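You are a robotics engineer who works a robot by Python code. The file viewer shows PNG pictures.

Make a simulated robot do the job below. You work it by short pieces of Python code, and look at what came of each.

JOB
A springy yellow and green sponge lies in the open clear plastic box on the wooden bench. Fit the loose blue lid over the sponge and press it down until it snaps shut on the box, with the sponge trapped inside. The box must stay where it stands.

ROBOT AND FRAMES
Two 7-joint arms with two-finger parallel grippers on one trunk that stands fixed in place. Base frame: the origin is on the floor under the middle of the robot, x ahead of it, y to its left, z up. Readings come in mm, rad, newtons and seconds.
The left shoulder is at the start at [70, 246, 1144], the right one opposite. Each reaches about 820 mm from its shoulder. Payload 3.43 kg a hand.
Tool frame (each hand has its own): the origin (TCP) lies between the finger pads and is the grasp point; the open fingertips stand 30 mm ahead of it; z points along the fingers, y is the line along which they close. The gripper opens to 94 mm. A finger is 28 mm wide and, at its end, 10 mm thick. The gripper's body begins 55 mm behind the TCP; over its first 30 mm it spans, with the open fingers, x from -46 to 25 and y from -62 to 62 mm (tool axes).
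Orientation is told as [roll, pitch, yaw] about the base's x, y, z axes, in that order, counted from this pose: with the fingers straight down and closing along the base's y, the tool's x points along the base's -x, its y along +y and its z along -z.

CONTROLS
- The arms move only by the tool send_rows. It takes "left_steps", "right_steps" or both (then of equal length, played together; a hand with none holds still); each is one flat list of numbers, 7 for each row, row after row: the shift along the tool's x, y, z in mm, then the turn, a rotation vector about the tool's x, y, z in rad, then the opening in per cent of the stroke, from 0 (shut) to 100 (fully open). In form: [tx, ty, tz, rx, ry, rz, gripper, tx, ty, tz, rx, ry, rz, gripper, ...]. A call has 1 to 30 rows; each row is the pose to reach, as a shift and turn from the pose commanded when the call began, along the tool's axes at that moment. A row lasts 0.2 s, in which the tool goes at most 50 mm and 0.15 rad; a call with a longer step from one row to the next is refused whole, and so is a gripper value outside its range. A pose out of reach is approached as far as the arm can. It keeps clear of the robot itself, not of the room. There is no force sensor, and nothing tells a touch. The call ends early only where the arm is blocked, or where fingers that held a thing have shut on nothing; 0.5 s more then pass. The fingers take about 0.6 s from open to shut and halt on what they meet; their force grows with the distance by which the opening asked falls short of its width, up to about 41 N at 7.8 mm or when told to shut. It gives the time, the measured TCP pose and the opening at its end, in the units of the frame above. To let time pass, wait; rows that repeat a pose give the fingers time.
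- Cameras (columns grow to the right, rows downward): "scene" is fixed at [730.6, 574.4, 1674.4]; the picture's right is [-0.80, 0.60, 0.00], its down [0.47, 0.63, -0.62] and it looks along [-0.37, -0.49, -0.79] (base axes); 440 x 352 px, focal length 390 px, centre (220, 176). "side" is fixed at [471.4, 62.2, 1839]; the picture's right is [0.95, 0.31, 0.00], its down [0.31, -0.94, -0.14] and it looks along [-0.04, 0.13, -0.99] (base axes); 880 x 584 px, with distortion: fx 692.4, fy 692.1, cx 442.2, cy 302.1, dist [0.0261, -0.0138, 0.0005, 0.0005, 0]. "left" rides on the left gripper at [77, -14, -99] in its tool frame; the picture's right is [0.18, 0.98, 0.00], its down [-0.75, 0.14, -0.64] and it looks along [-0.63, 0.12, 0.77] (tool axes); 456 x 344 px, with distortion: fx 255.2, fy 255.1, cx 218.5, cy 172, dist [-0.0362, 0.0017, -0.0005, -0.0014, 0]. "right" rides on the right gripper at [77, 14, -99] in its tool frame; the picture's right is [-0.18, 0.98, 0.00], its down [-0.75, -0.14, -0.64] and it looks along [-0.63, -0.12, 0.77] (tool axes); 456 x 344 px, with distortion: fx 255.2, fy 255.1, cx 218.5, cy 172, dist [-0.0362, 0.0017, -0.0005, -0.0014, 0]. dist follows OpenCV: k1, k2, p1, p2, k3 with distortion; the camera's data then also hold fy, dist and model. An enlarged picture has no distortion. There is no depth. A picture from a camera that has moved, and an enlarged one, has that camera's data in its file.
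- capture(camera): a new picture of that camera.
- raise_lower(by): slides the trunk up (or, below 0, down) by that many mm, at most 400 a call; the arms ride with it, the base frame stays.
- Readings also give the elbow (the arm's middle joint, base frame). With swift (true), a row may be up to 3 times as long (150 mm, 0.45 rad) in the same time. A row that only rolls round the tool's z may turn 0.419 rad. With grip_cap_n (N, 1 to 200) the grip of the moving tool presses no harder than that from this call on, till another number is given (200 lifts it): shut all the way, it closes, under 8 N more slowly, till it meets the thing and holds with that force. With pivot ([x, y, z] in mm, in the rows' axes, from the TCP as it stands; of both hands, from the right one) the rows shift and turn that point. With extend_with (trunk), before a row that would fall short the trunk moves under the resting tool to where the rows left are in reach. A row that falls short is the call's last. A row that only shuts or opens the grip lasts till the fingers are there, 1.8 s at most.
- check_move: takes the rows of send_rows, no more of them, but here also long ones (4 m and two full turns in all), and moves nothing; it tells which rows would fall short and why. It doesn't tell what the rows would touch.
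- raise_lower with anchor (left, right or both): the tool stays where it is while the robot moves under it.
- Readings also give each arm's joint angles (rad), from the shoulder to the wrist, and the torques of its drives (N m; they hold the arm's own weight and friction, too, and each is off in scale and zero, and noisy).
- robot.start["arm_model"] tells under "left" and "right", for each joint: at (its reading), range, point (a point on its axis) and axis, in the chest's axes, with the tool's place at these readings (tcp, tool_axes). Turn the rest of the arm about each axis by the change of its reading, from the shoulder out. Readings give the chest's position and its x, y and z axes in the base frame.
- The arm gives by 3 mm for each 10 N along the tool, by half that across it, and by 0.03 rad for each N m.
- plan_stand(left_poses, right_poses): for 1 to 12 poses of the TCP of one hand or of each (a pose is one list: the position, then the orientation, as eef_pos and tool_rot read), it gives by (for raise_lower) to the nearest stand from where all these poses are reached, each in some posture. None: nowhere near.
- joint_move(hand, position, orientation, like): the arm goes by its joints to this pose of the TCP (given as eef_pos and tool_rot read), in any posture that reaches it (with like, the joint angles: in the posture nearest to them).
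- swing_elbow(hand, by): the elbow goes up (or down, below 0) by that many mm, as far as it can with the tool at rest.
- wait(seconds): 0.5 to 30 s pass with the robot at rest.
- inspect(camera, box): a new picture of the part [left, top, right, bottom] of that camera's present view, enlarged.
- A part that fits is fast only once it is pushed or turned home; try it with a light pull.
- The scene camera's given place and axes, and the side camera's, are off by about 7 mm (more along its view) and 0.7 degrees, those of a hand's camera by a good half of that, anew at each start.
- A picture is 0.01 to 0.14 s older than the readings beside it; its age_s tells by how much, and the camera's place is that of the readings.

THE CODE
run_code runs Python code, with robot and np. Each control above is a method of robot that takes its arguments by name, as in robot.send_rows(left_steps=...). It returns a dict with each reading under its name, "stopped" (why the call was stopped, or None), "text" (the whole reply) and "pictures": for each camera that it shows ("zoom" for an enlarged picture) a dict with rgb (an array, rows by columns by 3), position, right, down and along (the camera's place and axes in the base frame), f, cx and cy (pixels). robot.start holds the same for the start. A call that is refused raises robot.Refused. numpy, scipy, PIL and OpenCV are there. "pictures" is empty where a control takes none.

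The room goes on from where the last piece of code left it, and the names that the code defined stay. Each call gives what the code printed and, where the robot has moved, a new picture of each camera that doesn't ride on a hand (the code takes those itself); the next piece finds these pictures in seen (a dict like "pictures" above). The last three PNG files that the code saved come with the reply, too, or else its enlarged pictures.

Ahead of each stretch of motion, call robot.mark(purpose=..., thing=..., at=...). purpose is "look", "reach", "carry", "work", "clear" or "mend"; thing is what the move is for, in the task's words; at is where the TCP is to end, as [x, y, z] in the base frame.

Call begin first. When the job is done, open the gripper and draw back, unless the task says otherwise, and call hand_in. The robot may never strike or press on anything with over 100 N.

Request:
begin()

```text
The code runs in /workdir/runs/start0.
time: 0.0
left_eef_pos: [468.8, 366.6, 1227.3]
left_tool_rot: [0.001, -0.002, 0.001]
left_gripper_width: 94.2
left_joint angles: [2.913, -0.099, -0.445, 1.497, 0.742, -1.78, 0.119]
left_joint torques: [11.9, -3.37, -2.7, -8.47, -0.24, -0.14, 0.23]
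left_elbow: [161.0, 227.4, 1419.2]
right_eef_pos: [416.9, -72.8, 1236.5]
right_tool_rot: [0.0, -0.001, 0.001]
right_gripper_width: 94.0
right_joint angles: [2.152, 0.487, 1.698, 1.59, 1.138, 2.501, -2.889]
right_joint torques: [16.3, 0.73, 9.19, -4.04, 0.17, -0.01, 0.21]
right_elbow: [293.8, -356.6, 1294.6]
trunk travel left (down, up): [-724.0, 116.0]
chest position: [-0.4, 0.3, 1143.8]
chest axes: [[1.0, 0.0004, -0.0001], [-0.0004, 1.0, 0.0], [0.0001, 0.0, 1.0]]
at 0 s; pictures: scene, side
```

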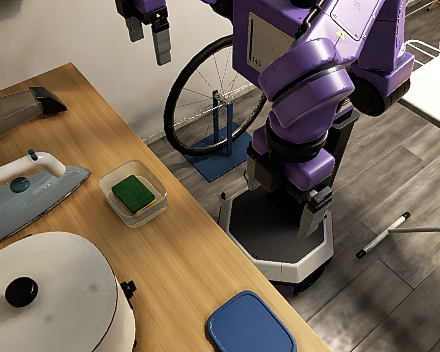

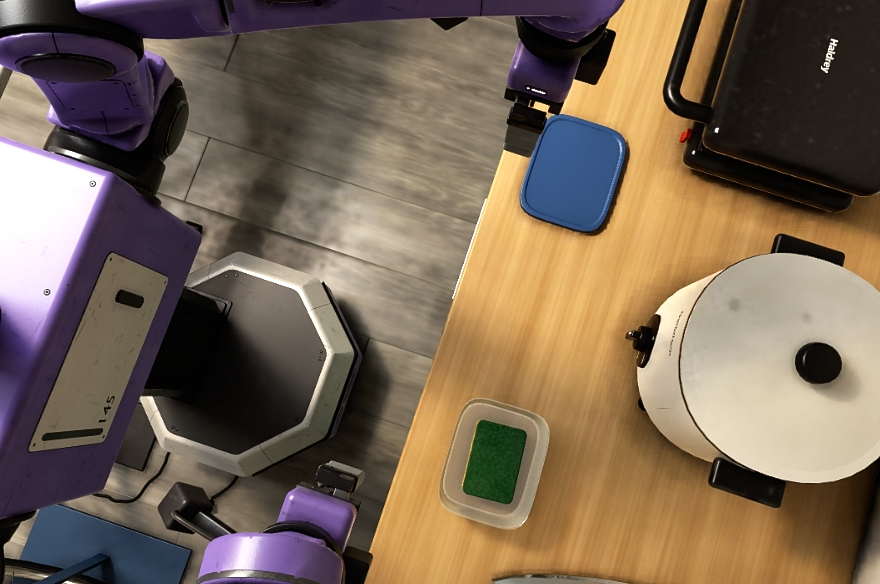

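```python
print(robot.start.keys())
print(robot.start['text'])
print(robot.start['arm_model'])
from PIL import Image
import cv2
def save(p,name):
    Image.fromarray(np.asarray(p['rgb']).astype(np.uint8)).save(name)
Z={}
for n,c,b in [('side_lid','side',[500,100,650,250]),('side_box','side',[420,385,575,540]),('scene_box','scene',[90,150,180,240])]:
    r=robot.inspect(camera=c,box=b)
    Z[n]=r['pictures']['zoom']; save(Z[n],n+'.png')
    print(n,{k:(v if k!='rgb' else v.shape) for k,v in Z[n].items()})
```

```text
dict_keys(['stopped', 'text', 'time', 'left_eef_pos', 'left_tool_rot', 'left_gripper_width', 'left_joint angles', 'left_joint torques', 'left_elbow', 'right_eef_pos', 'right_tool_rot', 'right_gripper_width', 'right_joint angles', 'right_joint torques', 'right_elbow', 'trunk travel left (down, up)', 'chest position', 'chest axes', 'pictures', 'arm_model'])
time: 0.0
left_eef_pos: [468.8, 366.6, 1227.3]
left_tool_rot: [0.001, -0.002, 0.001]
left_gripper_width: 94.2
left_joint angles: [2.913, -0.099, -0.445, 1.497, 0.742, -1.78, 0.119]
left_joint torques: [11.9, -3.37, -2.7, -8.47, -0.24, -0.14, 0.23]
left_elbow: [161.0, 227.4, 1419.2]
right_eef_pos: [416.9, -72.8, 1236.5]
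right_tool_rot: [0.0, -0.001, 0.001]
right_gripper_width: 94.0
right_joint angles: [2.152, 0.487, 1.698, 1.59, 1.138, 2.501, -2.889]
right_joint torques: [16.3, 0.73, 9.19, -4.04, 0.17, -0.01, 0.21]
right_elbow: [293.8, -356.6, 1294.6]
trunk travel left (down, up): [-724.0, 116.0]
chest position: [-0.4, 0.3, 1143.8]
chest axes: [[1.0, 0.0004, -0.0001], [-0.0004, 1.0, 0.0], [0.0001, 0.0, 1.0]]
{'left': {'at': [2.91278, -0.09948, -0.44436, 1.49784, 0.74107, -1.78093, 0.11938], 'range': [[-1.15192, 2.96706], [-0.40143, 2.56563], [-2.56563, 2.56563], [0.03491, 2.51327], [-2.86234, 2.86234], [-2.86234, 2.86234], [-3.00197, 3.00197]], 'point': [[69.8, 177.0, 0.1], [69.8, 246.2, 0.1], [89.4, 237.6, 84.3], [161.5, 230.1, 275.9], [263.0, 271.2, 295.0], [468.4, 366.6, 274.1], [468.5, 366.6, 219.1]], 'axis': [[0.0, -1.0, 0.0], [-0.974, 0.0, 0.2268], [-0.2256, 0.0994, -0.9691], [-0.3984, 0.8984, 0.1849], [-0.9031, -0.4194, 0.0919], [-0.1036, -0.8599, 0.4998], [-0.0019, -0.0002, 1.0]], 'slides': [False, False, False, False, False, False, False], 'tcp': [468.7, 366.6, 84.1], 'tool_axes': [[-1.0, -0.0006, -0.0019], [-0.0006, 1.0, 0.0002], [0.0019, 0.0002, -1.0]]}, 'right': {'at': [2.15129, 0.48764, 1.69768, 1.59017, 1.13848, 2.50106, -2.88782], 'range': [[-1.15192, 2.96706], [-0.40143, 2.56563], [-2.56563, 2.56563], [0.03491, 2.51327], [-2.86234, 2.86234], [-2.86234, 2.86234], [-3.00197, 3.00197]], 'point': [[69.8, -177.1, 0.1], [69.8, -246.3, 0.1], [134.0, -287.0, 42.2], [293.2, -356.0, 151.1], [347.9, -274.7, 203.3], [417.2, -73.3, 283.2], [417.2, -73.3, 228.2]], 'axis': [[0.0, -1.0, 0.0], [0.5486, 0.0, -0.8361], [0.7386, -0.4686, 0.4846], [-0.5937, -0.1118, 0.7968], [0.3048, 0.8852, 0.3514], [-0.2177, 0.8383, -0.4998], [-0.0001, 0.0004, -1.0]], 'slides': [False, False, False, False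, False, False, False], 'tcp': [417.2, -73.2, 93.2], 'tool_axes': [[-1.0, -0.0003, 0.0001], [-0.0003, 1.0, 0.0004], [-0.0001, 0.0004, -1.0]]}}
side_lid {'position': array([ 471.4,   62.2, 1839. ]), 'right': array([0.9492, 0.3146, 0.    ]), 'down': array([ 0.3115, -0.9401, -0.1387]), 'along': array([-0.0436,  0.1317, -0.9903]), 'f': 2682.7, 'cx': -73.3, 'cy': 781.7, 'age_s': 0.093, 'rgb': (580, 880, 3)}
side_box {'position': array([ 471.4,   62.2, 1839. ]), 'right': array([0.9492, 0.3146, 0.    ]), 'down': array([ 0.3115, -0.9401, -0.1387]), 'along': array([-0.0436,  0.1317, -0.9903]), 'f': 2603.3, 'cx': 232.3, 'cy': -311.4, 'age_s': 0.093, 'rgb': (580, 880, 3)}
scene_box {'position': array([ 730.6,  574.4, 1674.4]), 'right': array([-0.7988,  0.6016,  0.    ]), 'down': array([ 0.473,  0.628, -0.618]), 'along': array([-0.3718, -0.4936, -0.7862]), 'f': 1525.8, 'cx': 552.4, 'cy': 101.7, 'age_s': 0.068, 'rgb': (352, 440, 3)}
at 0 s; pictures: side_lid.png, side_box.png, scene_box.png
```

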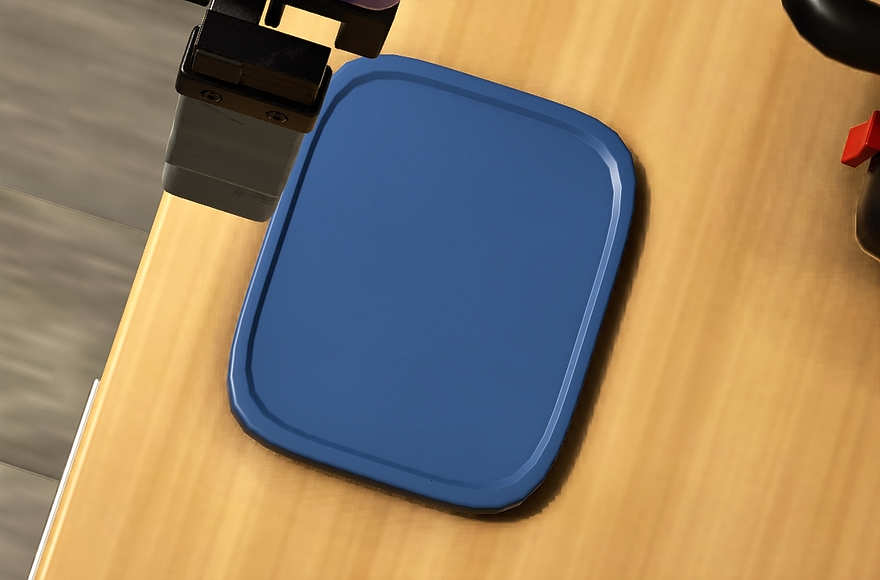

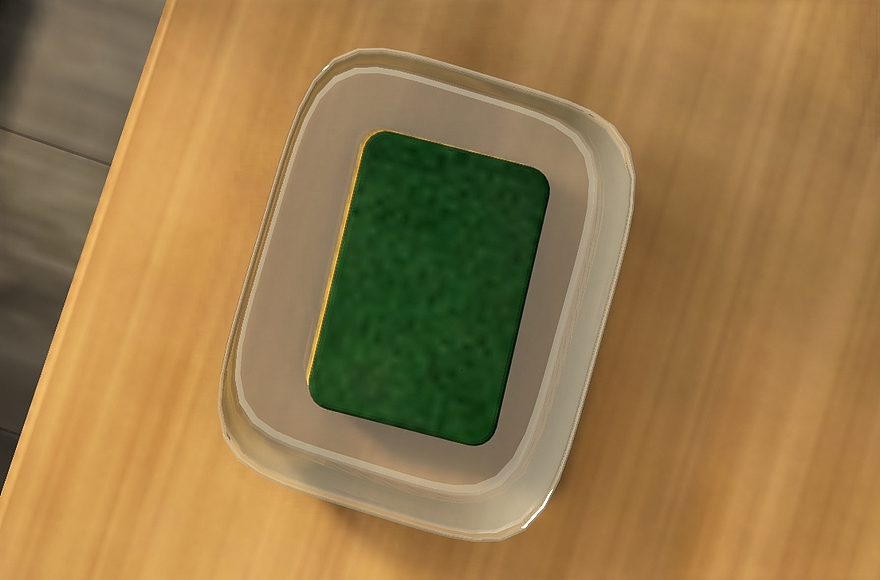

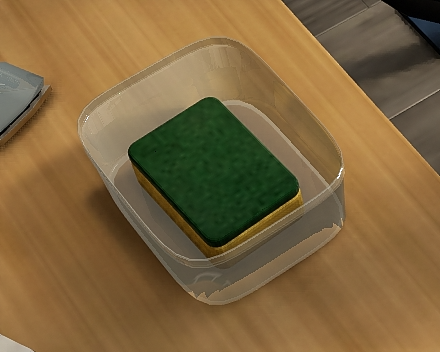

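```python
r=robot.inspect(camera='scene',box=[195,275,310,352]); Z['scene_lid']=r['pictures']['zoom']
def up(p,name,s=2):
    im=Image.fromarray(np.asarray(p['rgb']).astype(np.uint8)); im.resize((im.width*s,im.height*s),Image.LANCZOS).save(name)
up(Z['scene_lid'],'scene_lid.png')
for c in ['left','right']:
    r=robot.capture(camera=c); Z[c+'0']=r['pictures'][c]; up(Z[c+'0'],c+'0.png')
    print({k:(v if k!='rgb' else v.shape) for k,v in Z[c+'0'].items()})
print({k:(v if k!='rgb' else v.shape) for k,v in Z['scene_lid'].items()})
```

```text
{'position': array([ 392.1,  351.2, 1328.9]), 'right': array([-1.850e-01,  9.827e-01,  4.000e-04]), 'down': array([0.7534, 0.1415, 0.6422]), 'along': array([ 0.6311,  0.1191, -0.7666]), 'f': 255.2, 'cx': 218.5, 'cy': 172.0, 'fy': 255.1, 'dist': array([-0.0362,  0.0017, -0.0005, -0.0014,  0.    ]), 'model': 'radial', 'age_s': 0.076, 'rgb': (344, 456, 3)}
{'position': array([ 340. ,  -60. , 1335.9]), 'right': array([ 0.1852,  0.9827, -0.    ]), 'down': array([ 0.7549, -0.1423,  0.6402]), 'along': array([ 0.6291, -0.1185, -0.7682]), 'f': 255.2, 'cx': 218.5, 'cy': 172.0, 'fy': 255.1, 'dist': array([-0.0362,  0.0017, -0.0005, -0.0014,  0.    ]), 'model': 'radial', 'age_s': 0.1, 'rgb': (344, 456, 3)}
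{'position': array([ 730.6,  574.4, 1674.4]), 'right': array([-0.7988,  0.6016,  0.    ]), 'down': array([ 0.473,  0.628, -0.618]), 'along': array([-0.3718, -0.4936, -0.7862]), 'f': 1492.6, 'cx': 95.7, 'cy': -321.4, 'age_s': 0.068, 'rgb': (352, 440, 3)}
at 0 s; pictures: scene_lid.png, left0.png, right0.png
```

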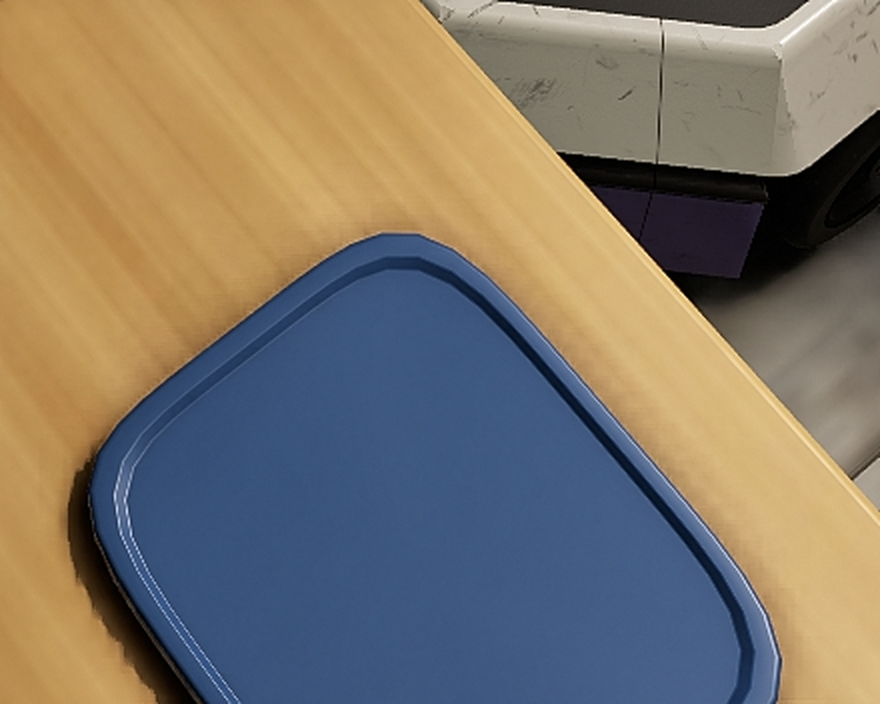

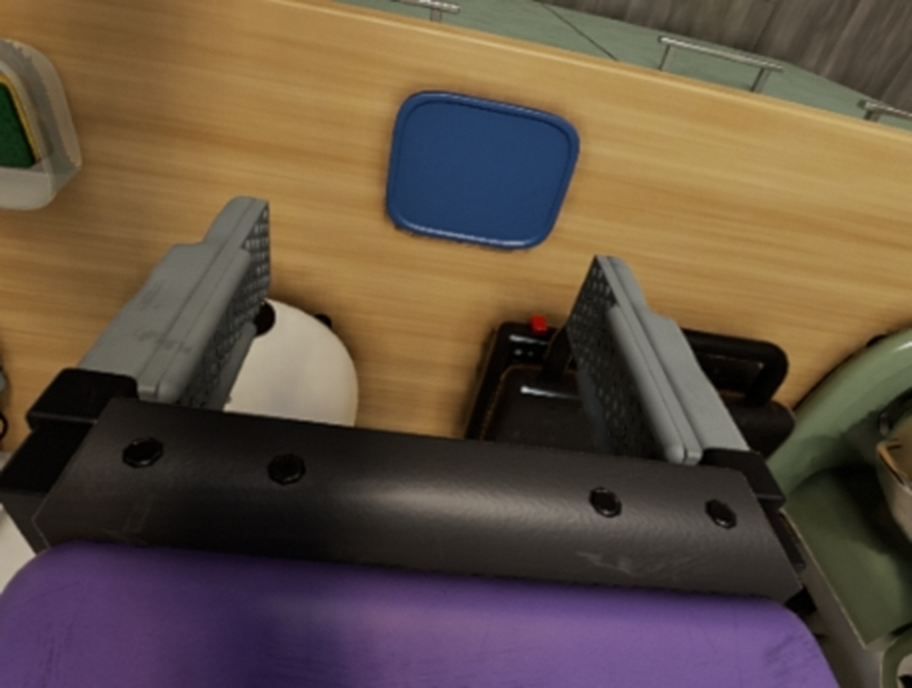

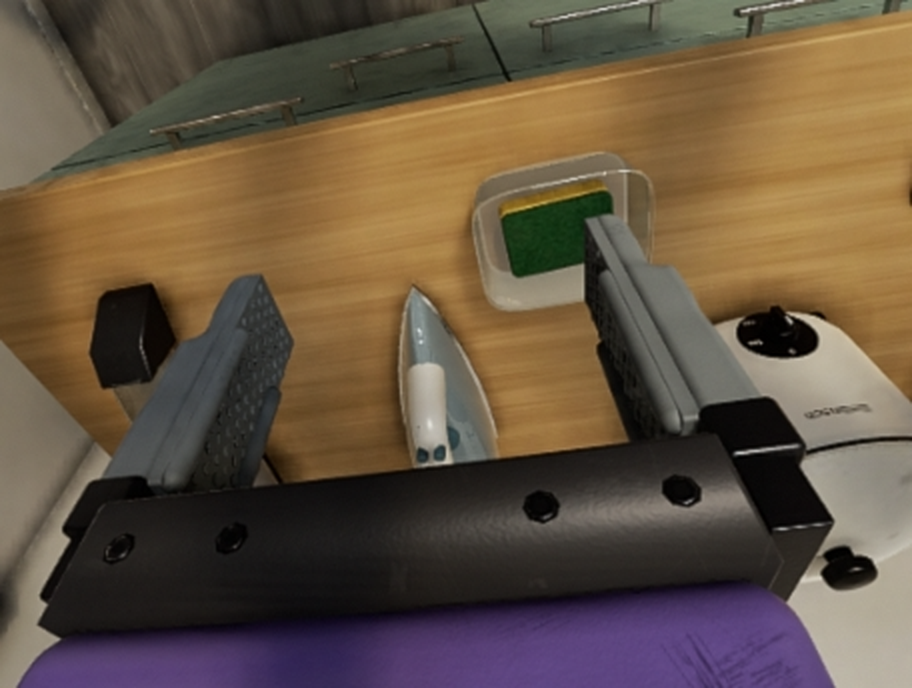

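```python
r=robot.inspect(camera='left',box=[180,35,300,135]); Z['l_lid']=r['pictures']['zoom']; up(Z['l_lid'],'l_lid.png')
r=robot.inspect(camera='right',box=[225,65,340,165]); Z['r_box']=r['pictures']['zoom']; up(Z['r_box'],'r_box.png')
up(Z['scene_box'],'scene_box.png')
for k in ['l_lid','r_box']: print({k:(v if k!='rgb' else v.shape) for k,v in Z[k].items()})
def ray(p,u,v):
    if 'dist' in p and p['dist'] is not None:
        K=np.array([[p['f'],0,p['cx']],[0,p.get('fy',p['f']),p['cy']],[0,0,1.]])
        x,y=cv2.undistortPoints(np.array([[[u,v]]],float),K,np.array(p['dist'],float))[0,0]
    else:
        x=(u-p['cx'])/p['f']; y=(v-p['cy'])/p['f']
    d=np.array(p['right'])*x+np.array(p['down'])*y+np.array(p['along'])
    return np.array(p['position'],float),d/np.linalg.norm(d)
def atz(p,u,v,z):
    o,d=ray(p,u,v); return o+d*(z-o[2])/d[2]
def tri(*obs):
    A=np.zeros((3,3));b=np.zeros(3);R=[]
    for p,u,v in obs:
        o,d=ray(p,u,v);M=np.eye(3)-np.outer(d,d);A+=M;b+=M@o;R.append((M,o))
    X=np.linalg.solve(A,b)
    return X,[round(float(np.linalg.norm(M@(X-o))),1) for M,o in R]
def proj(p,X):
    X=np.atleast_2d(X)-np.array(p['position'])
    c=np.stack([X@np.array(p['right']),X@np.array(p['down']),X@np.array(p['along'])],1)
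    if 'dist' in p and p['dist'] is not None:
        K=np.array([[p['f'],0,p['cx']],[0,p.get('fy',p['f']),p['cy']],[0,0,1.]])
        return cv2.projectPoints(c,np.zeros(3),np.zeros(3),K,np.array(p['dist'],float))[0][:,0]
    return np.stack([p['cx']+p['f']*c[:,0]/c[:,2],p['cy']+p['f']*c[:,1]/c[:,2]],1)
np.set_printoptions(precision=3,suppress=True)
```

```text
{'position': array([ 392.1,  351.2, 1328.9]), 'right': array([-1.850e-01,  9.827e-01,  4.000e-04]), 'down': array([0.7534, 0.1415, 0.6422]), 'along': array([ 0.6311,  0.1191, -0.7666]), 'f': 868.1, 'cx': 153.0, 'cy': 472.7, 'age_s': 0.076, 'rgb': (347, 456, 3)}
{'position': array([ 340. ,  -60. , 1335.9]), 'right': array([ 0.1852,  0.9827, -0.    ]), 'down': array([ 0.7549, -0.1423,  0.6402]), 'along': array([ 0.6291, -0.1185, -0.7682]), 'f': 870.3, 'cx': 6.2, 'cy': 370.6, 'age_s': 0.1, 'rgb': (347, 456, 3)}
at 0 s; pictures: l_lid.png, r_box.png, scene_box.png
```

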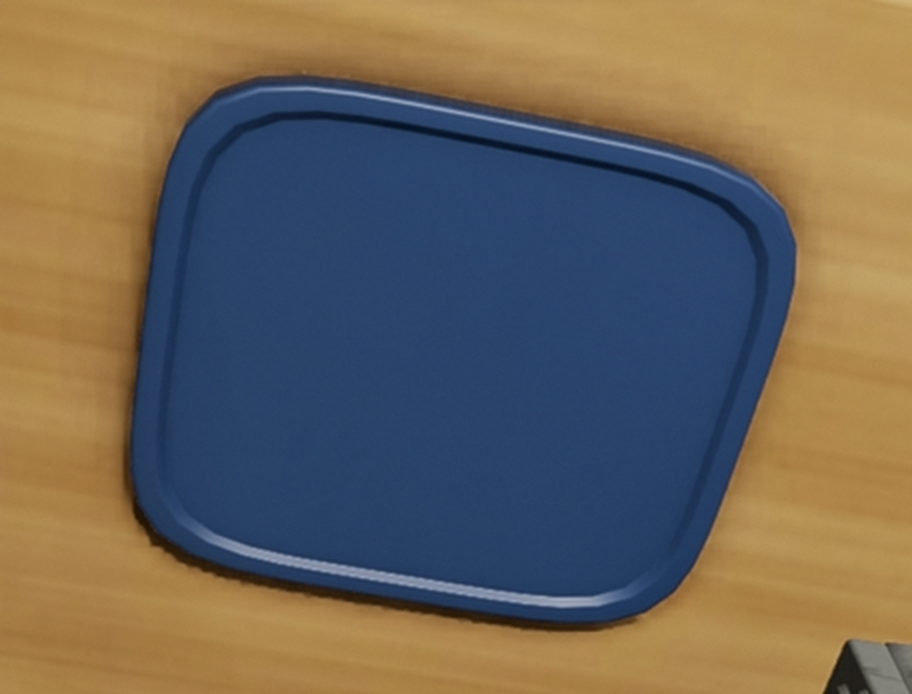

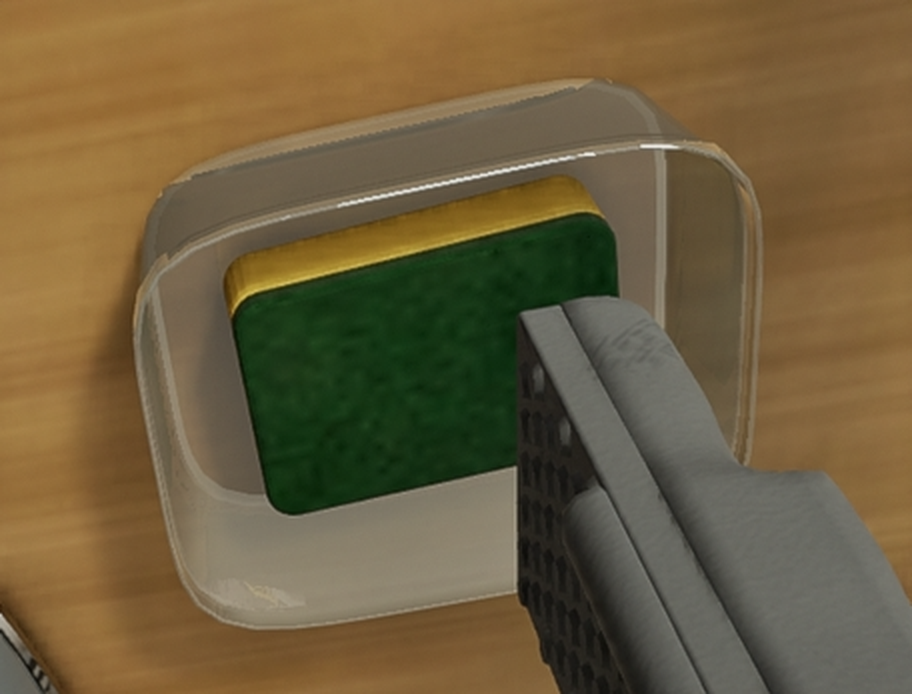

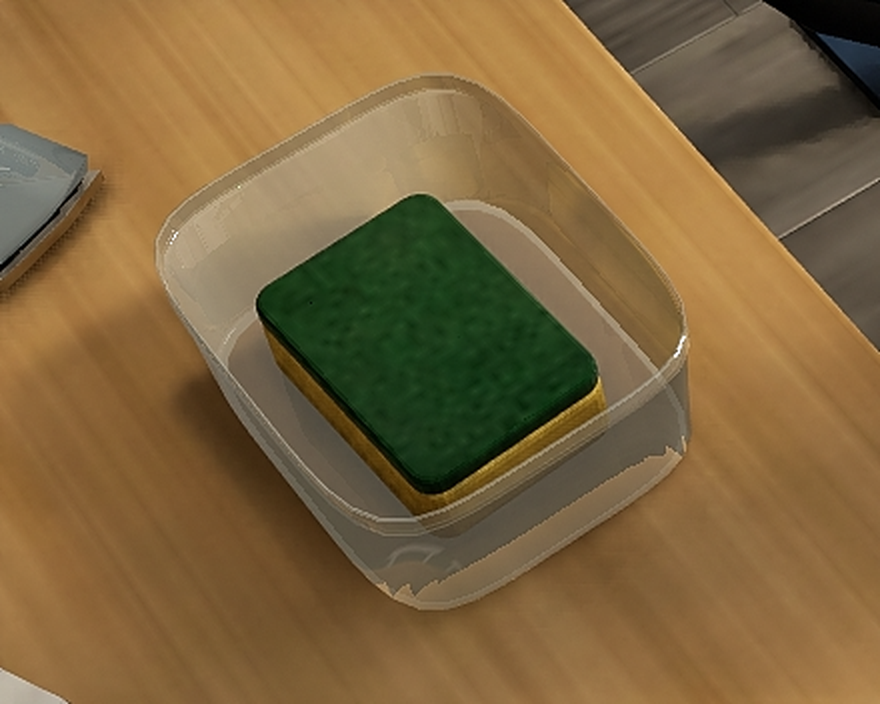

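```python
sb,cb,rb=Z['side_box'],Z['scene_box'],Z['r_box']
print(tri((sb,311,400),(cb,210,96.5),(rb,118.5,152.5)))
print(tri((sb,374,133),(cb,299.5,186),(rb,304,111)))
print(tri((sb,490,442),(cb,128.5,150),(rb,139.5,256)))
print(tri((sb,546,173),(cb,216.5,242)))
def bluemask(p):
    a=np.asarray(p['rgb']).astype(int)
    m=((a[...,2]-a[...,0])>12)&(a[...,2]>a[...,1]+4)
    m=cv2.morphologyEx(m.astype(np.uint8),cv2.MORPH_CLOSE,np.ones((5,5),np.uint8))
    cs,_=cv2.findContours(m,cv2.RETR_EXTERNAL,cv2.CHAIN_APPROX_NONE)
    c=max(cs,key=cv2.contourArea)[:,0].astype(float)
    h,w=m.shape
    return c[(c[:,0]>2)&(c[:,0]<w-3)&(c[:,1]>2)&(c[:,1]<h-3)]
from scipy.optimize import least_squares
def se_res(P,q):
    cx,cy,th,a,b,n=q
    d=P[:,:2]-[cx,cy]
    x=d[:,0]*np.cos(th)+d[:,1]*np.sin(th); y=-d[:,0]*np.sin(th)+d[:,1]*np.cos(th)
    s=(np.abs(x/a)**n+np.abs(y/b)**n)**(1/n)
    return np.hypot(x,y)*(1-1/s)
def se_pts(q,z,N=200):
    cx,cy,th,a,b,n=q
    t=np.linspace(0,2*np.pi,N); r=(np.abs(np.cos(t)/a)**n+np.abs(np.sin(t)/b)**n)**(-1/n)
    return np.stack([cx+r*np.cos(t+th),cy+r*np.sin(t+th),np.full(N,z)],1)
def fit_se(p,c,z):
    P=np.array([atz(p,u,v,z) for u,v in c])
    s=least_squares(lambda q:se_res(P,q),[P[:,0].mean(),P[:,1].mean(),0,58,72,5],loss='soft_l1',f_scale=0.3)
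    return s.x,np.median(np.abs(s.fun))
C={k:bluemask(Z[k])[::4] for k in ['side_lid','scene_lid','l_lid']}
for z in [900,920,940,960]:
    for k in C: print(z,k,*fit_se(Z[k],C[k],z))
```

```text
(array([541.433, -39.422, 917.73 ]), [7.4, 4.2, 6.7])
(array([534.005,  54.021, 919.168]), [7.4, 5.1, 8.3])
(array([603.506, -33.239, 919.293]), [7.0, 5.5, 8.0])
(array([590.642,  56.859, 905.855]), [1.1, 1.1])
code4:20: RuntimeWarning: divide by zero encountered in divide
  return np.hypot(x,y)*(1-1/s)
900 side_lid [546.583 419.86   -0.008  62.396  78.333   4.923] 0.16327761230976098
900 scene_lid [549.653 432.662   0.015  62.877  78.546   4.869] 0.11273694109316966
900 l_lid [554.307 418.977   0.006  63.023  77.901   4.817] 0.12781204298273646
920 side_lid [544.984 412.242  -0.008  61.065  76.665   4.923] 0.1622274255946343
920 scene_lid [553.988 423.848   0.757  77.345  85.424   1.117] 1.0931218819468318
920 l_lid [546.743 415.816   0.006  60.084  74.268   4.817] 0.1221844859933976
940 side_lid [543.384 404.624  -0.008  59.733  74.996   4.924] 0.15983733814920212
940 scene_lid [558.671 427.825  -2.385  75.31   83.239   1.115] 1.0899218629039915
940 l_lid [539.179 412.655   0.006  57.146  70.635   4.818] 0.11652714960313126
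960 side_lid [541.785 397.005  -0.008  58.402  73.328   4.924] 0.1574344984353998
960 scene_lid [563.345 431.838  -2.385  73.211  80.862   1.118] 1.0346799074068513
960 l_lid [531.615 409.495   0.006  54.207  67.003   4.818] 0.11083857446741502
at 0 s; pictures: none, as the robot has not moved
```

```python
def zoom(cam,box,name,s=None):
    r=robot.inspect(camera=cam,box=[int(b) for b in box]); p=r['pictures']['zoom']; Z[name]=p
    up(p,name+'.png',s or (1 if cam=='side' else 2)); return p
zoom('scene',[115,0,195,72],'sc_rg')
zoom('scene',[270,170,350,245],'sc_lg')
zoom('left',[180,0,420,110],'l_edge')
```

```text
at 0 s; pictures: sc_rg.png, sc_lg.png, l_edge.png
```

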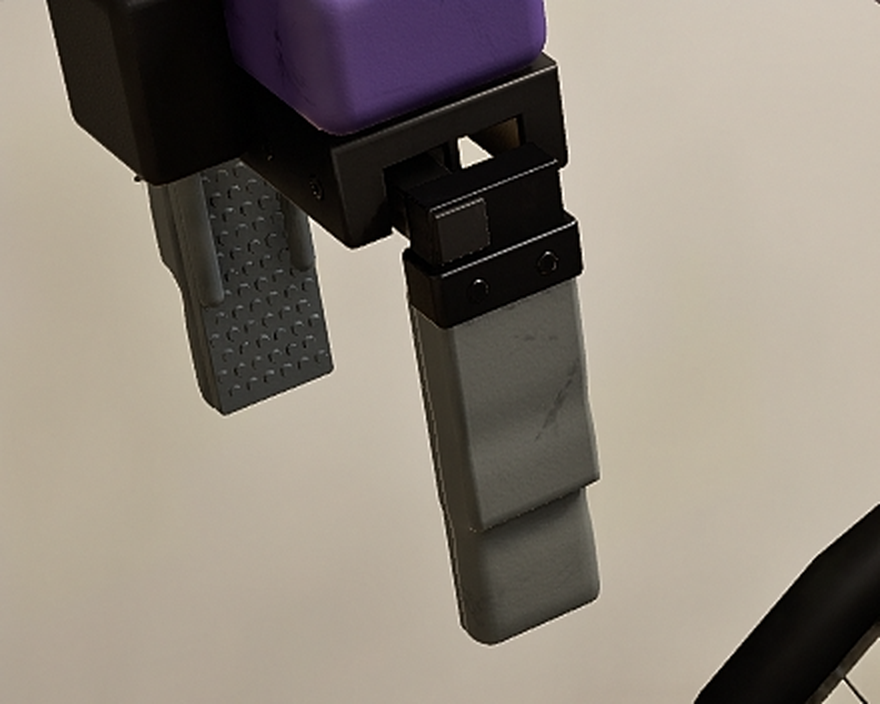

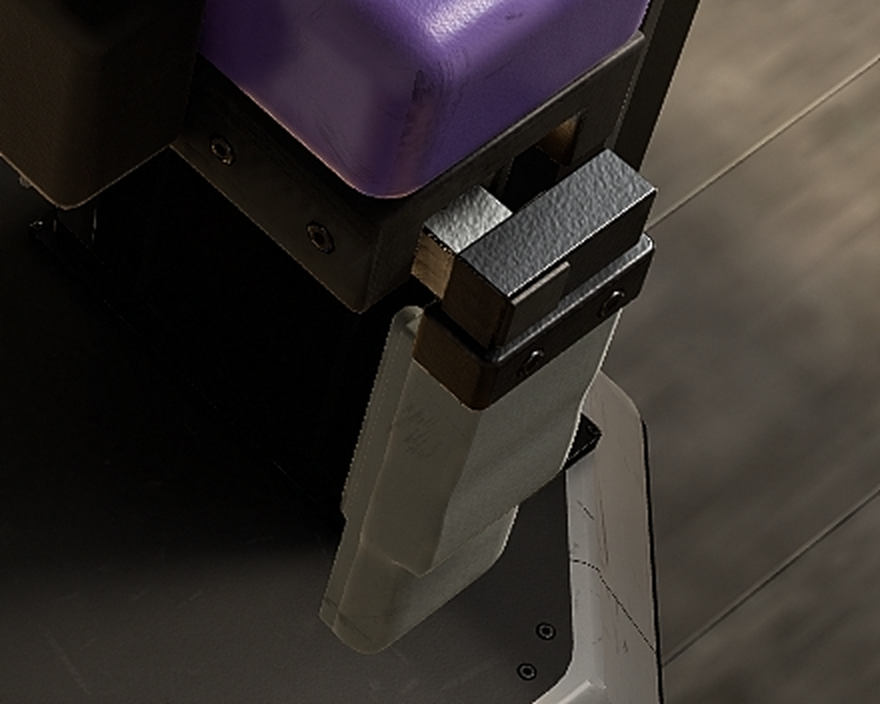

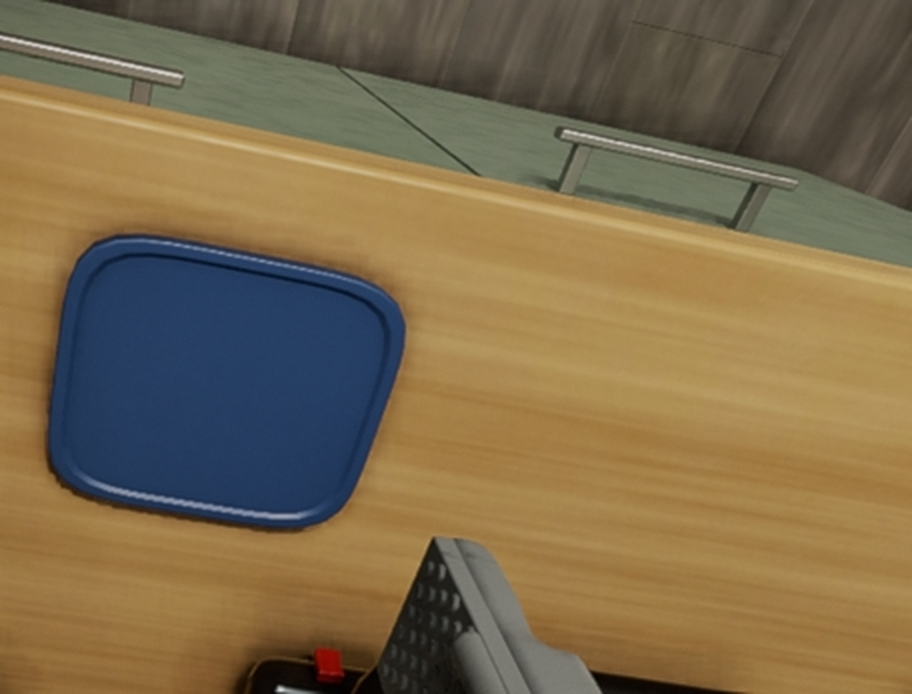

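```python
zoom('side',[280,450,400,530],'sd_rg')
zoom('left',[80,80,170,148],'l_f1')
zoom('left',[265,110,355,178],'l_f2')
S0=robot.start['pictures']
for z in [890,900]:
    print(atz(Z['side_lid'],163,195,z),atz(Z['side_lid'],33,580,z),atz(sb,167,0,z),atz(sb,0,497,z))
    print(atz(Z['l_edge'],0,38,z),atz(Z['l_edge'],456,134,z))
    print(atz(Z['right0'],0,96,z),atz(Z['right0'],456,6,z))
    print(atz(Z['scene_lid'],210,0,z),atz(Z['scene_lid'],440,256,z),atz(cb,282,0,z))
print('handle end',tri((Z['side_lid'],96,379),(Z['l_edge'],92,40)))
```

```text
[443.605 423.039 890.   ] [442.918 270.279 890.   ] [442.985  72.903 890.   ] [ 442.407 -110.727  890.   ]
[448.76 305.14 890.  ] [445.176 707.889 890.   ]
[ 448.899 -494.224  890.   ] [448.75  288.948 890.   ]
[448.061 307.916 890.   ] [445.165 488.795 890.   ] [ 454.994 -101.622  890.   ]
[443.898 419.236 900.   ] [443.218 268.086 900.   ] [443.284  72.791 900.   ] [ 442.713 -108.905  900.   ]
[447.469 306.19  900.   ] [443.966 699.762 900.   ]
[ 446.457 -484.486  900.   ] [446.311 281.122 900.   ]
[451.663 311.314 900.   ] [448.804 489.887 900.   ] [458.508 -93.004 900.   ]
handle end (array([442.453, 379.936, 794.044]), [4.5, 4.5])
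at 0 s; pictures: sd_rg.png, l_f1.png, l_f2.png
```

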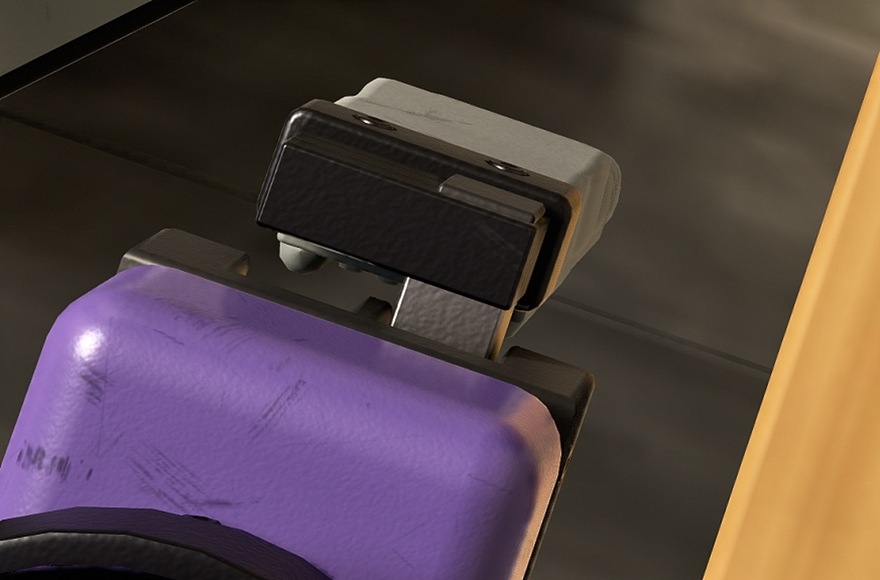

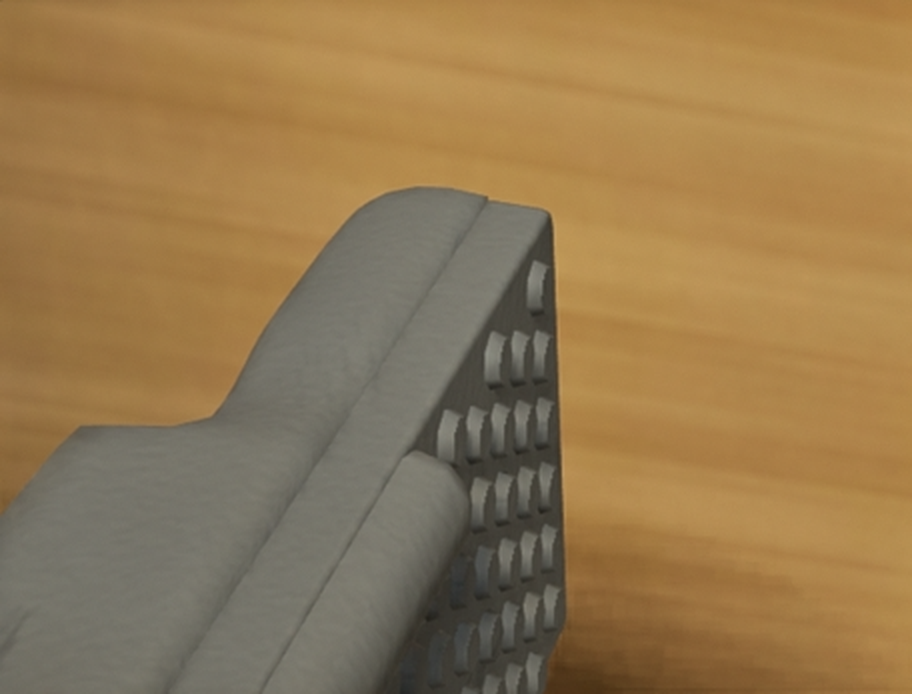

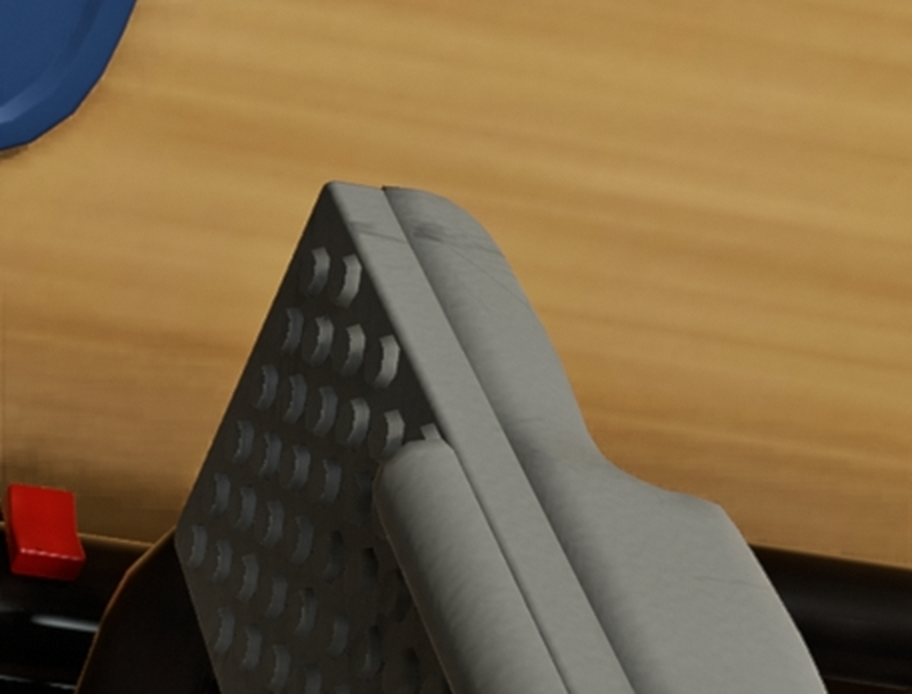

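```python
from scipy.spatial.transform import Rotation as Rot, Slerp
R0=np.diag([-1.,1,-1])
def rpy2R(r): return Rot.from_euler('xyz',r).as_matrix()@R0
def R2rpy(R): return Rot.from_matrix(R@R0).as_euler('xyz')
def Rx(a): return Rot.from_euler('x',a,degrees=True).as_matrix()
def Ry(a): return Rot.from_euler('y',a,degrees=True).as_matrix()
def Rz(a): return Rot.from_euler('z',a,degrees=True).as_matrix()
st=robot.start
CMD={h:(np.array(st[h+'_eef_pos'],float),rpy2R(st[h+'_tool_rot'])) for h in ['left','right']}
def rows(h,poses):
    p0,Rc=CMD[h]; out=[]
    for p,R,g in poses:
        out+=list(Rc.T@(np.array(p,float)-p0))+list(Rot.from_matrix(Rc.T@R).as_rotvec())+[float(g)]
    return [float(x) for x in out]
RA=Ry(-90)@Rz(-90)@R0; RB=Ry(-90)@Rz(90)@R0
print(RA)
def sl(Ra,Rb,t): return Slerp([0,1],Rot.from_matrix([Ra,Rb]))(t).as_matrix()
for nm,RH in [('A',RA),('B',RB)]:
    P=[([635,420,990],R0,70),([635,420,928],R0,70),([560,420,928],R0,70),([540,420,990],sl(R0,RH,.15),60),([420,420,980],sl(R0,RH,.6),50),([360,420,900],RH,40),([405,420,900],RH,40),([405,420,990],RH,40),([450,200,1000],RH,40),([485,10,990],RH,40),([485,10,955],RH,40),([420,10,955],RH,40),([380,200,1020],RH,40)]
    print(nm,robot.check_move(left_steps=rows('left',P))['text'])
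print(robot.check_move(right_steps=rows('right',[([570,10,1050],R0,70),([570,10,970],R0,70)]))['text'])
print('grill handle corner',tri((S0['side'],672,100),(Z['left0'],277,174)),'red',tri((S0['side'],684,136),(Z['left0'],269.5,162)))
zoom('side',[600,0,860,230],'sd_grill')
zoom('left',[220,130,420,240],'l_grill')
```

```text
[[-0.  0.  1.]
 [ 1.  0.  0.]
 [-0.  1. -0.]]
A left hand would fall short: row 5, 6, 7, 8, 9, 10, 11, 12, 13 (row 5: joint 4 at its end (1 is at the shoulder); short by 13.0 mm and 0.087 rad; the last pose is in reach with the trunk moved by 100.0 mm; with extend_with the robot looks for a place from which the rows are in reach)
B left hand would fall short: row 9, 10, 11, 12, 13 (row 9: joint 4 at its end (1 is at the shoulder); short by 180.0 mm and 0.0 rad; the last pose is in reach with the trunk moved by 100.0 mm; with extend_with the robot looks for a place from which the rows are in reach)
every row is in reach
grill handle corner (array([ 622.099,  487.998, 1036.635]), [3.6, 3.6]) red (array([671.921, 503.792, 935.277]), [1.6, 1.6])
at 0 s; pictures: scene, side, sd_grill.png, l_grill.png
```

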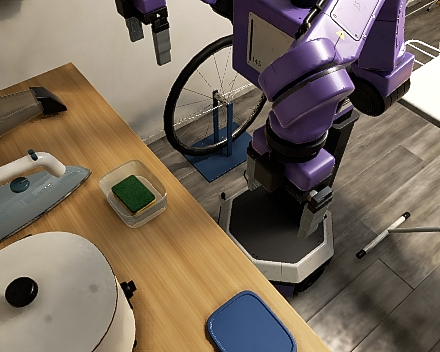

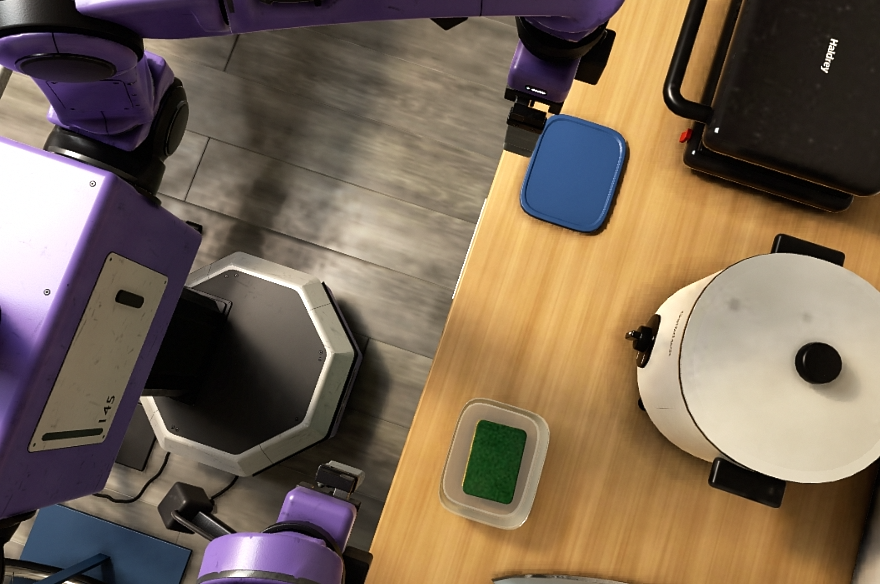

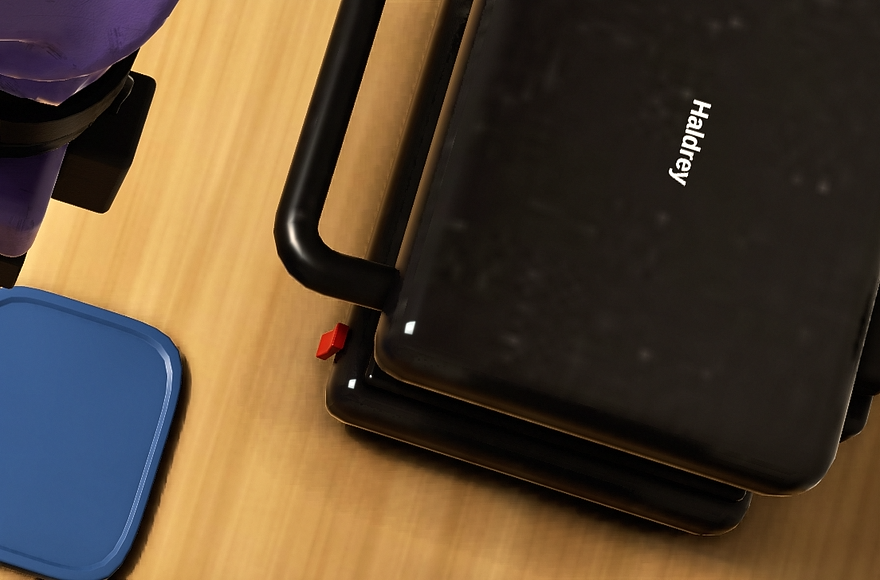

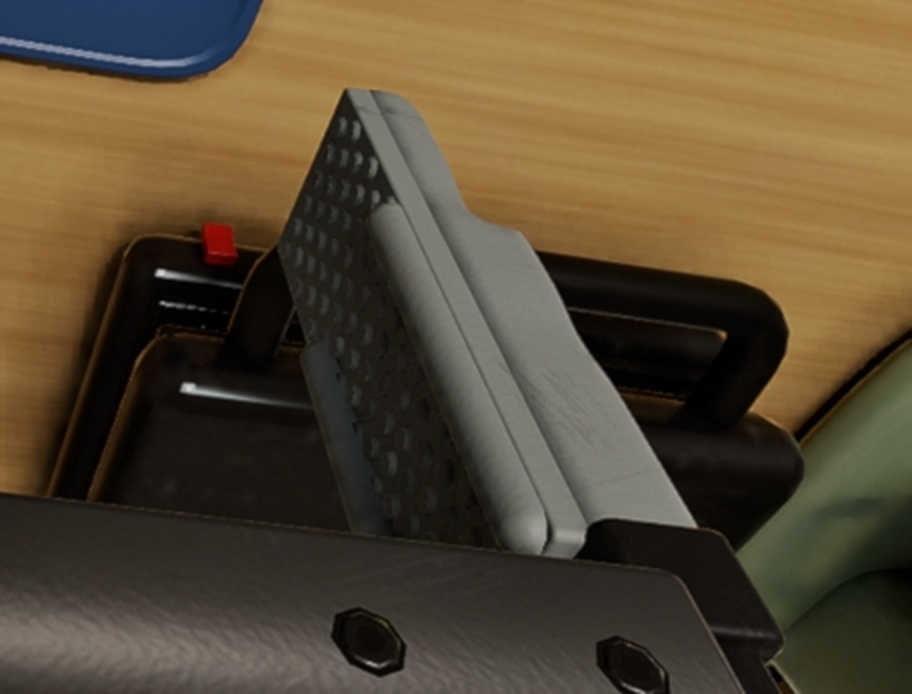

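```python
AM=robot.start['arm_model']
def fk(h,q):
    m=AM[h]; R=np.eye(3); t=np.zeros(3); pts=[];ax=[]
    for i in range(7):
        p=np.array(m['point'][i]);a=np.array(m['axis'][i]);a=a/np.linalg.norm(a)
        pts.append(R@p+t);ax.append(R@a)
        Ri=Rot.from_rotvec(a*(q[i]-m['at'][i])).as_matrix()
        t=t+R@(p-Ri@p);R=R@Ri
    return R@np.array(m['tcp'])+t,R@np.array(m['tool_axes']).T,np.array(pts),np.array(ax)
q=np.array(AM['left']['at'])
for q4 in [0.035,0.5,1,1.5,2,2.513]:
    qq=q.copy();qq[3]=q4;_,_,pts,_=fk('left',qq);print(q4,np.linalg.norm(pts[5]-pts[1]))
for dz in [60,110]:
  for nm,RH in [('A',RA),('B',RB)]:
    P=[([635,420,990],R0,70),([635,420,928],R0,70),([560,420,928],R0,70),([540,420,960],sl(R0,RH,.15),60),([440,420,950],sl(R0,RH,.6),50),([375,420,900],RH,40),([405,420,900],RH,40),([420,400,950],RH,40),([470,200,980],RH,40),([485,10,980],RH,40),([485,10,955],RH,40),([440,10,955],RH,40),([430,200,980],RH,40)]
    P=[(np.array(p)-[0,0,dz],R,g) for p,R,g in P]
    print(dz,nm,robot.check_move(left_steps=rows('left',P))['text'])
  print(robot.check_move(right_steps=rows('right',[([570,10,1050-dz],R0,70),([570,10,970-dz],R0,70)])))
```

```text
0.035 625.1012125818365
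0.5 619.5211796810273
1 576.5745030342944
1.5 498.04233987482746
2 388.9635427775454
2.513 252.97847439217088
60 A every row is in reach
60 B every row is in reach
{'stopped': None, 'text': 'every row is in reach', 'every row is in reach': '', 'pictures': {}}
110 A every row is in reach
110 B every row is in reach
{'stopped': None, 'text': 'every row is in reach', 'every row is in reach': '', 'pictures': {}}
at 0 s; pictures: scene, side
```

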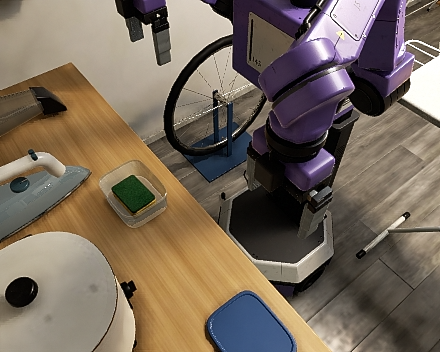

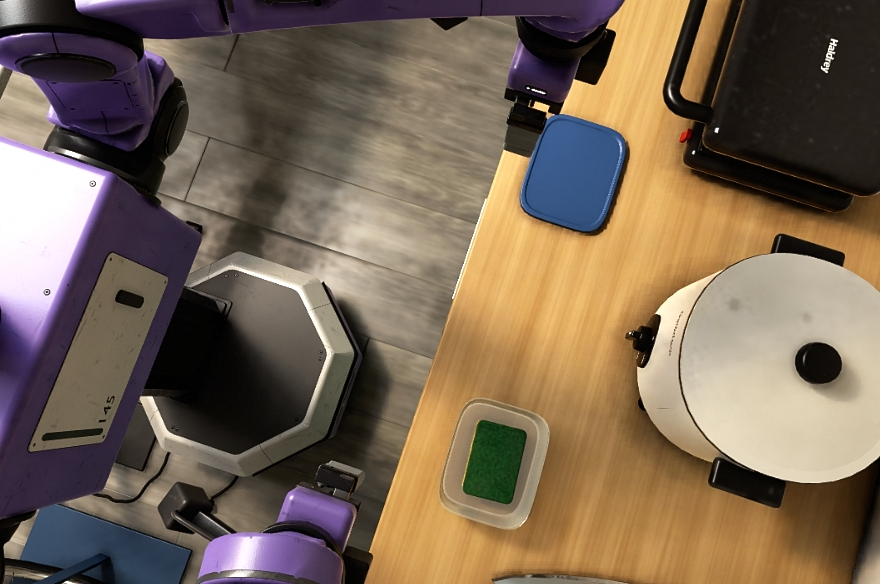

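```python
for dz in [-30,0,30]:
  for nm,RH in [('A',RA),('B',RB)]:
    Rp=Ry(-5)@R0
    P=[([635,420,990],Rp,70),([635,420,928],Rp,70),([560,420,928],Rp,70),([540,420,960],sl(Rp,RH,.15),60),([440,420,950],sl(Rp,RH,.6),50),([375,420,900],RH,40),([405,420,900],RH,40),([420,400,940],RH,40),([480,300,965],RH,40),([485,200,980],RH,40),([485,10,980],RH,40),([485,10,955],RH,40),([440,10,955],RH,40),([430,100,955],RH,40)]
    P=[(np.array(p)-[0,0,dz],R,g) for p,R,g in P]
    print(dz,nm,robot.check_move(left_steps=rows('left',P))['text'])
print('cooker knob',tri((S0['side'],626,336),(Z['right0'],388,156)), tri((S0['side'],626,336),(S0['scene'],135,287)))
print('iron tip',tri((S0['scene'],91,172),(Z['right0'],207,142)))
```

```text
-30 A left hand would fall short: row 6 (row 6: joint 4 at its end (1 is at the shoulder); short by 79.0 mm and 0.785 rad; another posture of the arm reaches the last pose; with extend_with the robot looks for a place from which the rows are in reach)
-30 B left hand would fall short: row 10, 11, 12, 13, 14 (row 10: joint 1, 4, 7 at its end (1 is at the shoulder); short by 41.0 mm and 0.0 rad; another posture of the arm reaches the last pose; with extend_with the robot looks for a place from which the rows are in reach)
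0 A every row is in reach
0 B every row is in reach
30 A every row is in reach
30 B every row is in reach
cooker knob (array([673.333, 208.88 , 950.511]), [5.1, 5.1]) (array([679.899, 219.756, 908.889]), [0.5, 0.5])
iron tip (array([ 619.147, -134.804,  887.748]), [3.9, 3.9])
at 0 s; pictures: scene, side
```

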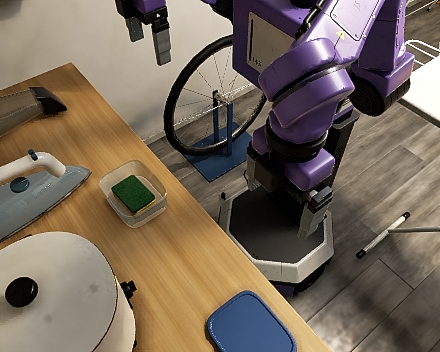

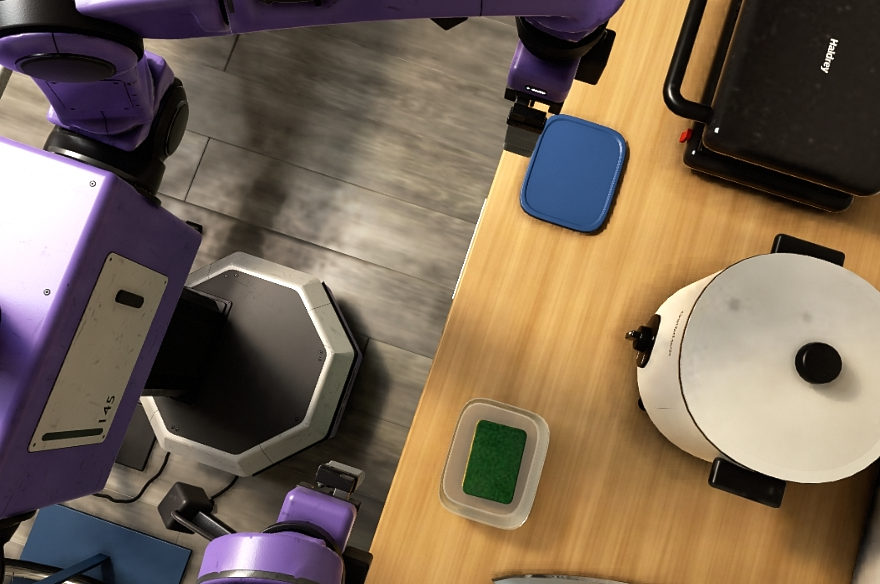

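```python
from scipy.interpolate import PchipInterpolator
G={'left':100.,'right':100.}
LAST={}
def path(h,wps,vmax=42,wmax=0.13,nmin=2,ease=0.6):
    p0,Rc=CMD[h]
    Ps=[p0]+[np.array(w[0],float) for w in wps]; Rs=[Rc]+[w[1] for w in wps]; gs=[G[h]]+[w[2] for w in wps]
    rv=[Rot.from_matrix(Rc.T@R).as_rotvec() for R in Rs]
    s=[0]
    for i in range(1,len(Ps)):
        s.append(s[-1]+max(np.linalg.norm(Ps[i]-Ps[i-1])/vmax,Rot.from_matrix(Rs[i-1].T@Rs[i]).magnitude()/wmax,0.2))
    f=PchipInterpolator(s,np.hstack([Ps,rv,np.array(gs)[:,None]]))
    for n in range(max(nmin,int(s[-1])),60):
        t=np.linspace(0,1,n+1); u=((1-ease)*t+ease*(3*t**2-2*t**3))*s[-1]
        V=f(u)
        dR=[ (Rot.from_rotvec(V[i,3:6]).inv()*Rot.from_rotvec(V[i+1,3:6])).magnitude() for i in range(n)]
        if np.linalg.norm(np.diff(V[:,:3],axis=0),axis=1).max()<=min(49,vmax*1.15) and max(dR)<=min(0.148,wmax*1.14): break
    return [(v[:3],Rc@Rot.from_rotvec(v[3:6]).as_matrix(),float(np.clip(v[6],0,100))) for v in V[1:]]
def send(left=None,right=None,**kw):
    global LAST
    a={}
    if left: a['left_steps']=rows('left',left)
    if right: a['right_steps']=rows('right',right)
    r=robot.send_rows(**a,**kw); LAST=r
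    for h,P in (('left',left),('right',right)):
        if P:
            CMD[h]=(np.array(P[-1][0],float),P[-1][1]); G[h]=P[-1][2]
            print(h,len(P),'rows; aim',CMD[h][0],'at',r[h+'_eef_pos'],'rot err',Rot.from_matrix(rpy2R(r[h+'_tool_rot'])@CMD[h][1].T).as_rotvec())
    print(r['stopped']); print(r['text'])
    return r
zoom('right',[100,125,190,193],'r_f1'); zoom('right',[260,95,350,163],'r_f2')
robot.mark(purpose='reach',thing='blue lid',at=[634,416,928])
r=send(left=path('left',[([590,405,1055],R0,80)]))
Z['left1']=robot.capture(camera='left')['pictures']['left']; up(Z['left1'],'left1.png')
RD1=r
```

```text
left 6 rows; aim [ 590.  405. 1055.] at [591.0, 405.1, 1057.6] rot err [-0.001 -0.002 -0.001]
None
time: 1.8
left_eef_pos: [591.0, 405.1, 1057.6]
left_tool_rot: [-0.001, -0.002, -0.001]
left_gripper_width: 77.0
left_joint angles: [2.363, 0.065, -0.415, 1.166, 0.682, -1.464, -0.009]
left_joint torques: [18.13, -4.68, -3.03, -8.0, -0.23, -0.17, 0.15]
left_elbow: [291.5, 277.1, 1329.6]
right_eef_pos: [417.1, -72.9, 1236.3]
right_tool_rot: [0.0, -0.001, 0.001]
right_gripper_width: 94.0
right_joint angles: [2.15, 0.487, 1.698, 1.59, 1.138, 2.501, -2.887]
right_joint torques: [16.08, 0.26, 8.92, -4.24, 0.18, 0.01, 0.22]
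right_elbow: [294.5, -355.3, 1293.8]
left joints allow a turn about the tool's z of: [3.665, -3.142]
trunk travel left (down, up): [-724.0, 116.0]
chest position: [-0.4, 0.2, 1143.9]
chest axes: [[1.0, 0.0001, -0.0002], [-0.0001, 1.0, 0.0001], [0.0002, -0.0001, 1.0]]
at 2 s; pictures: scene, side, r_f1.png, r_f2.png, left1.png
```

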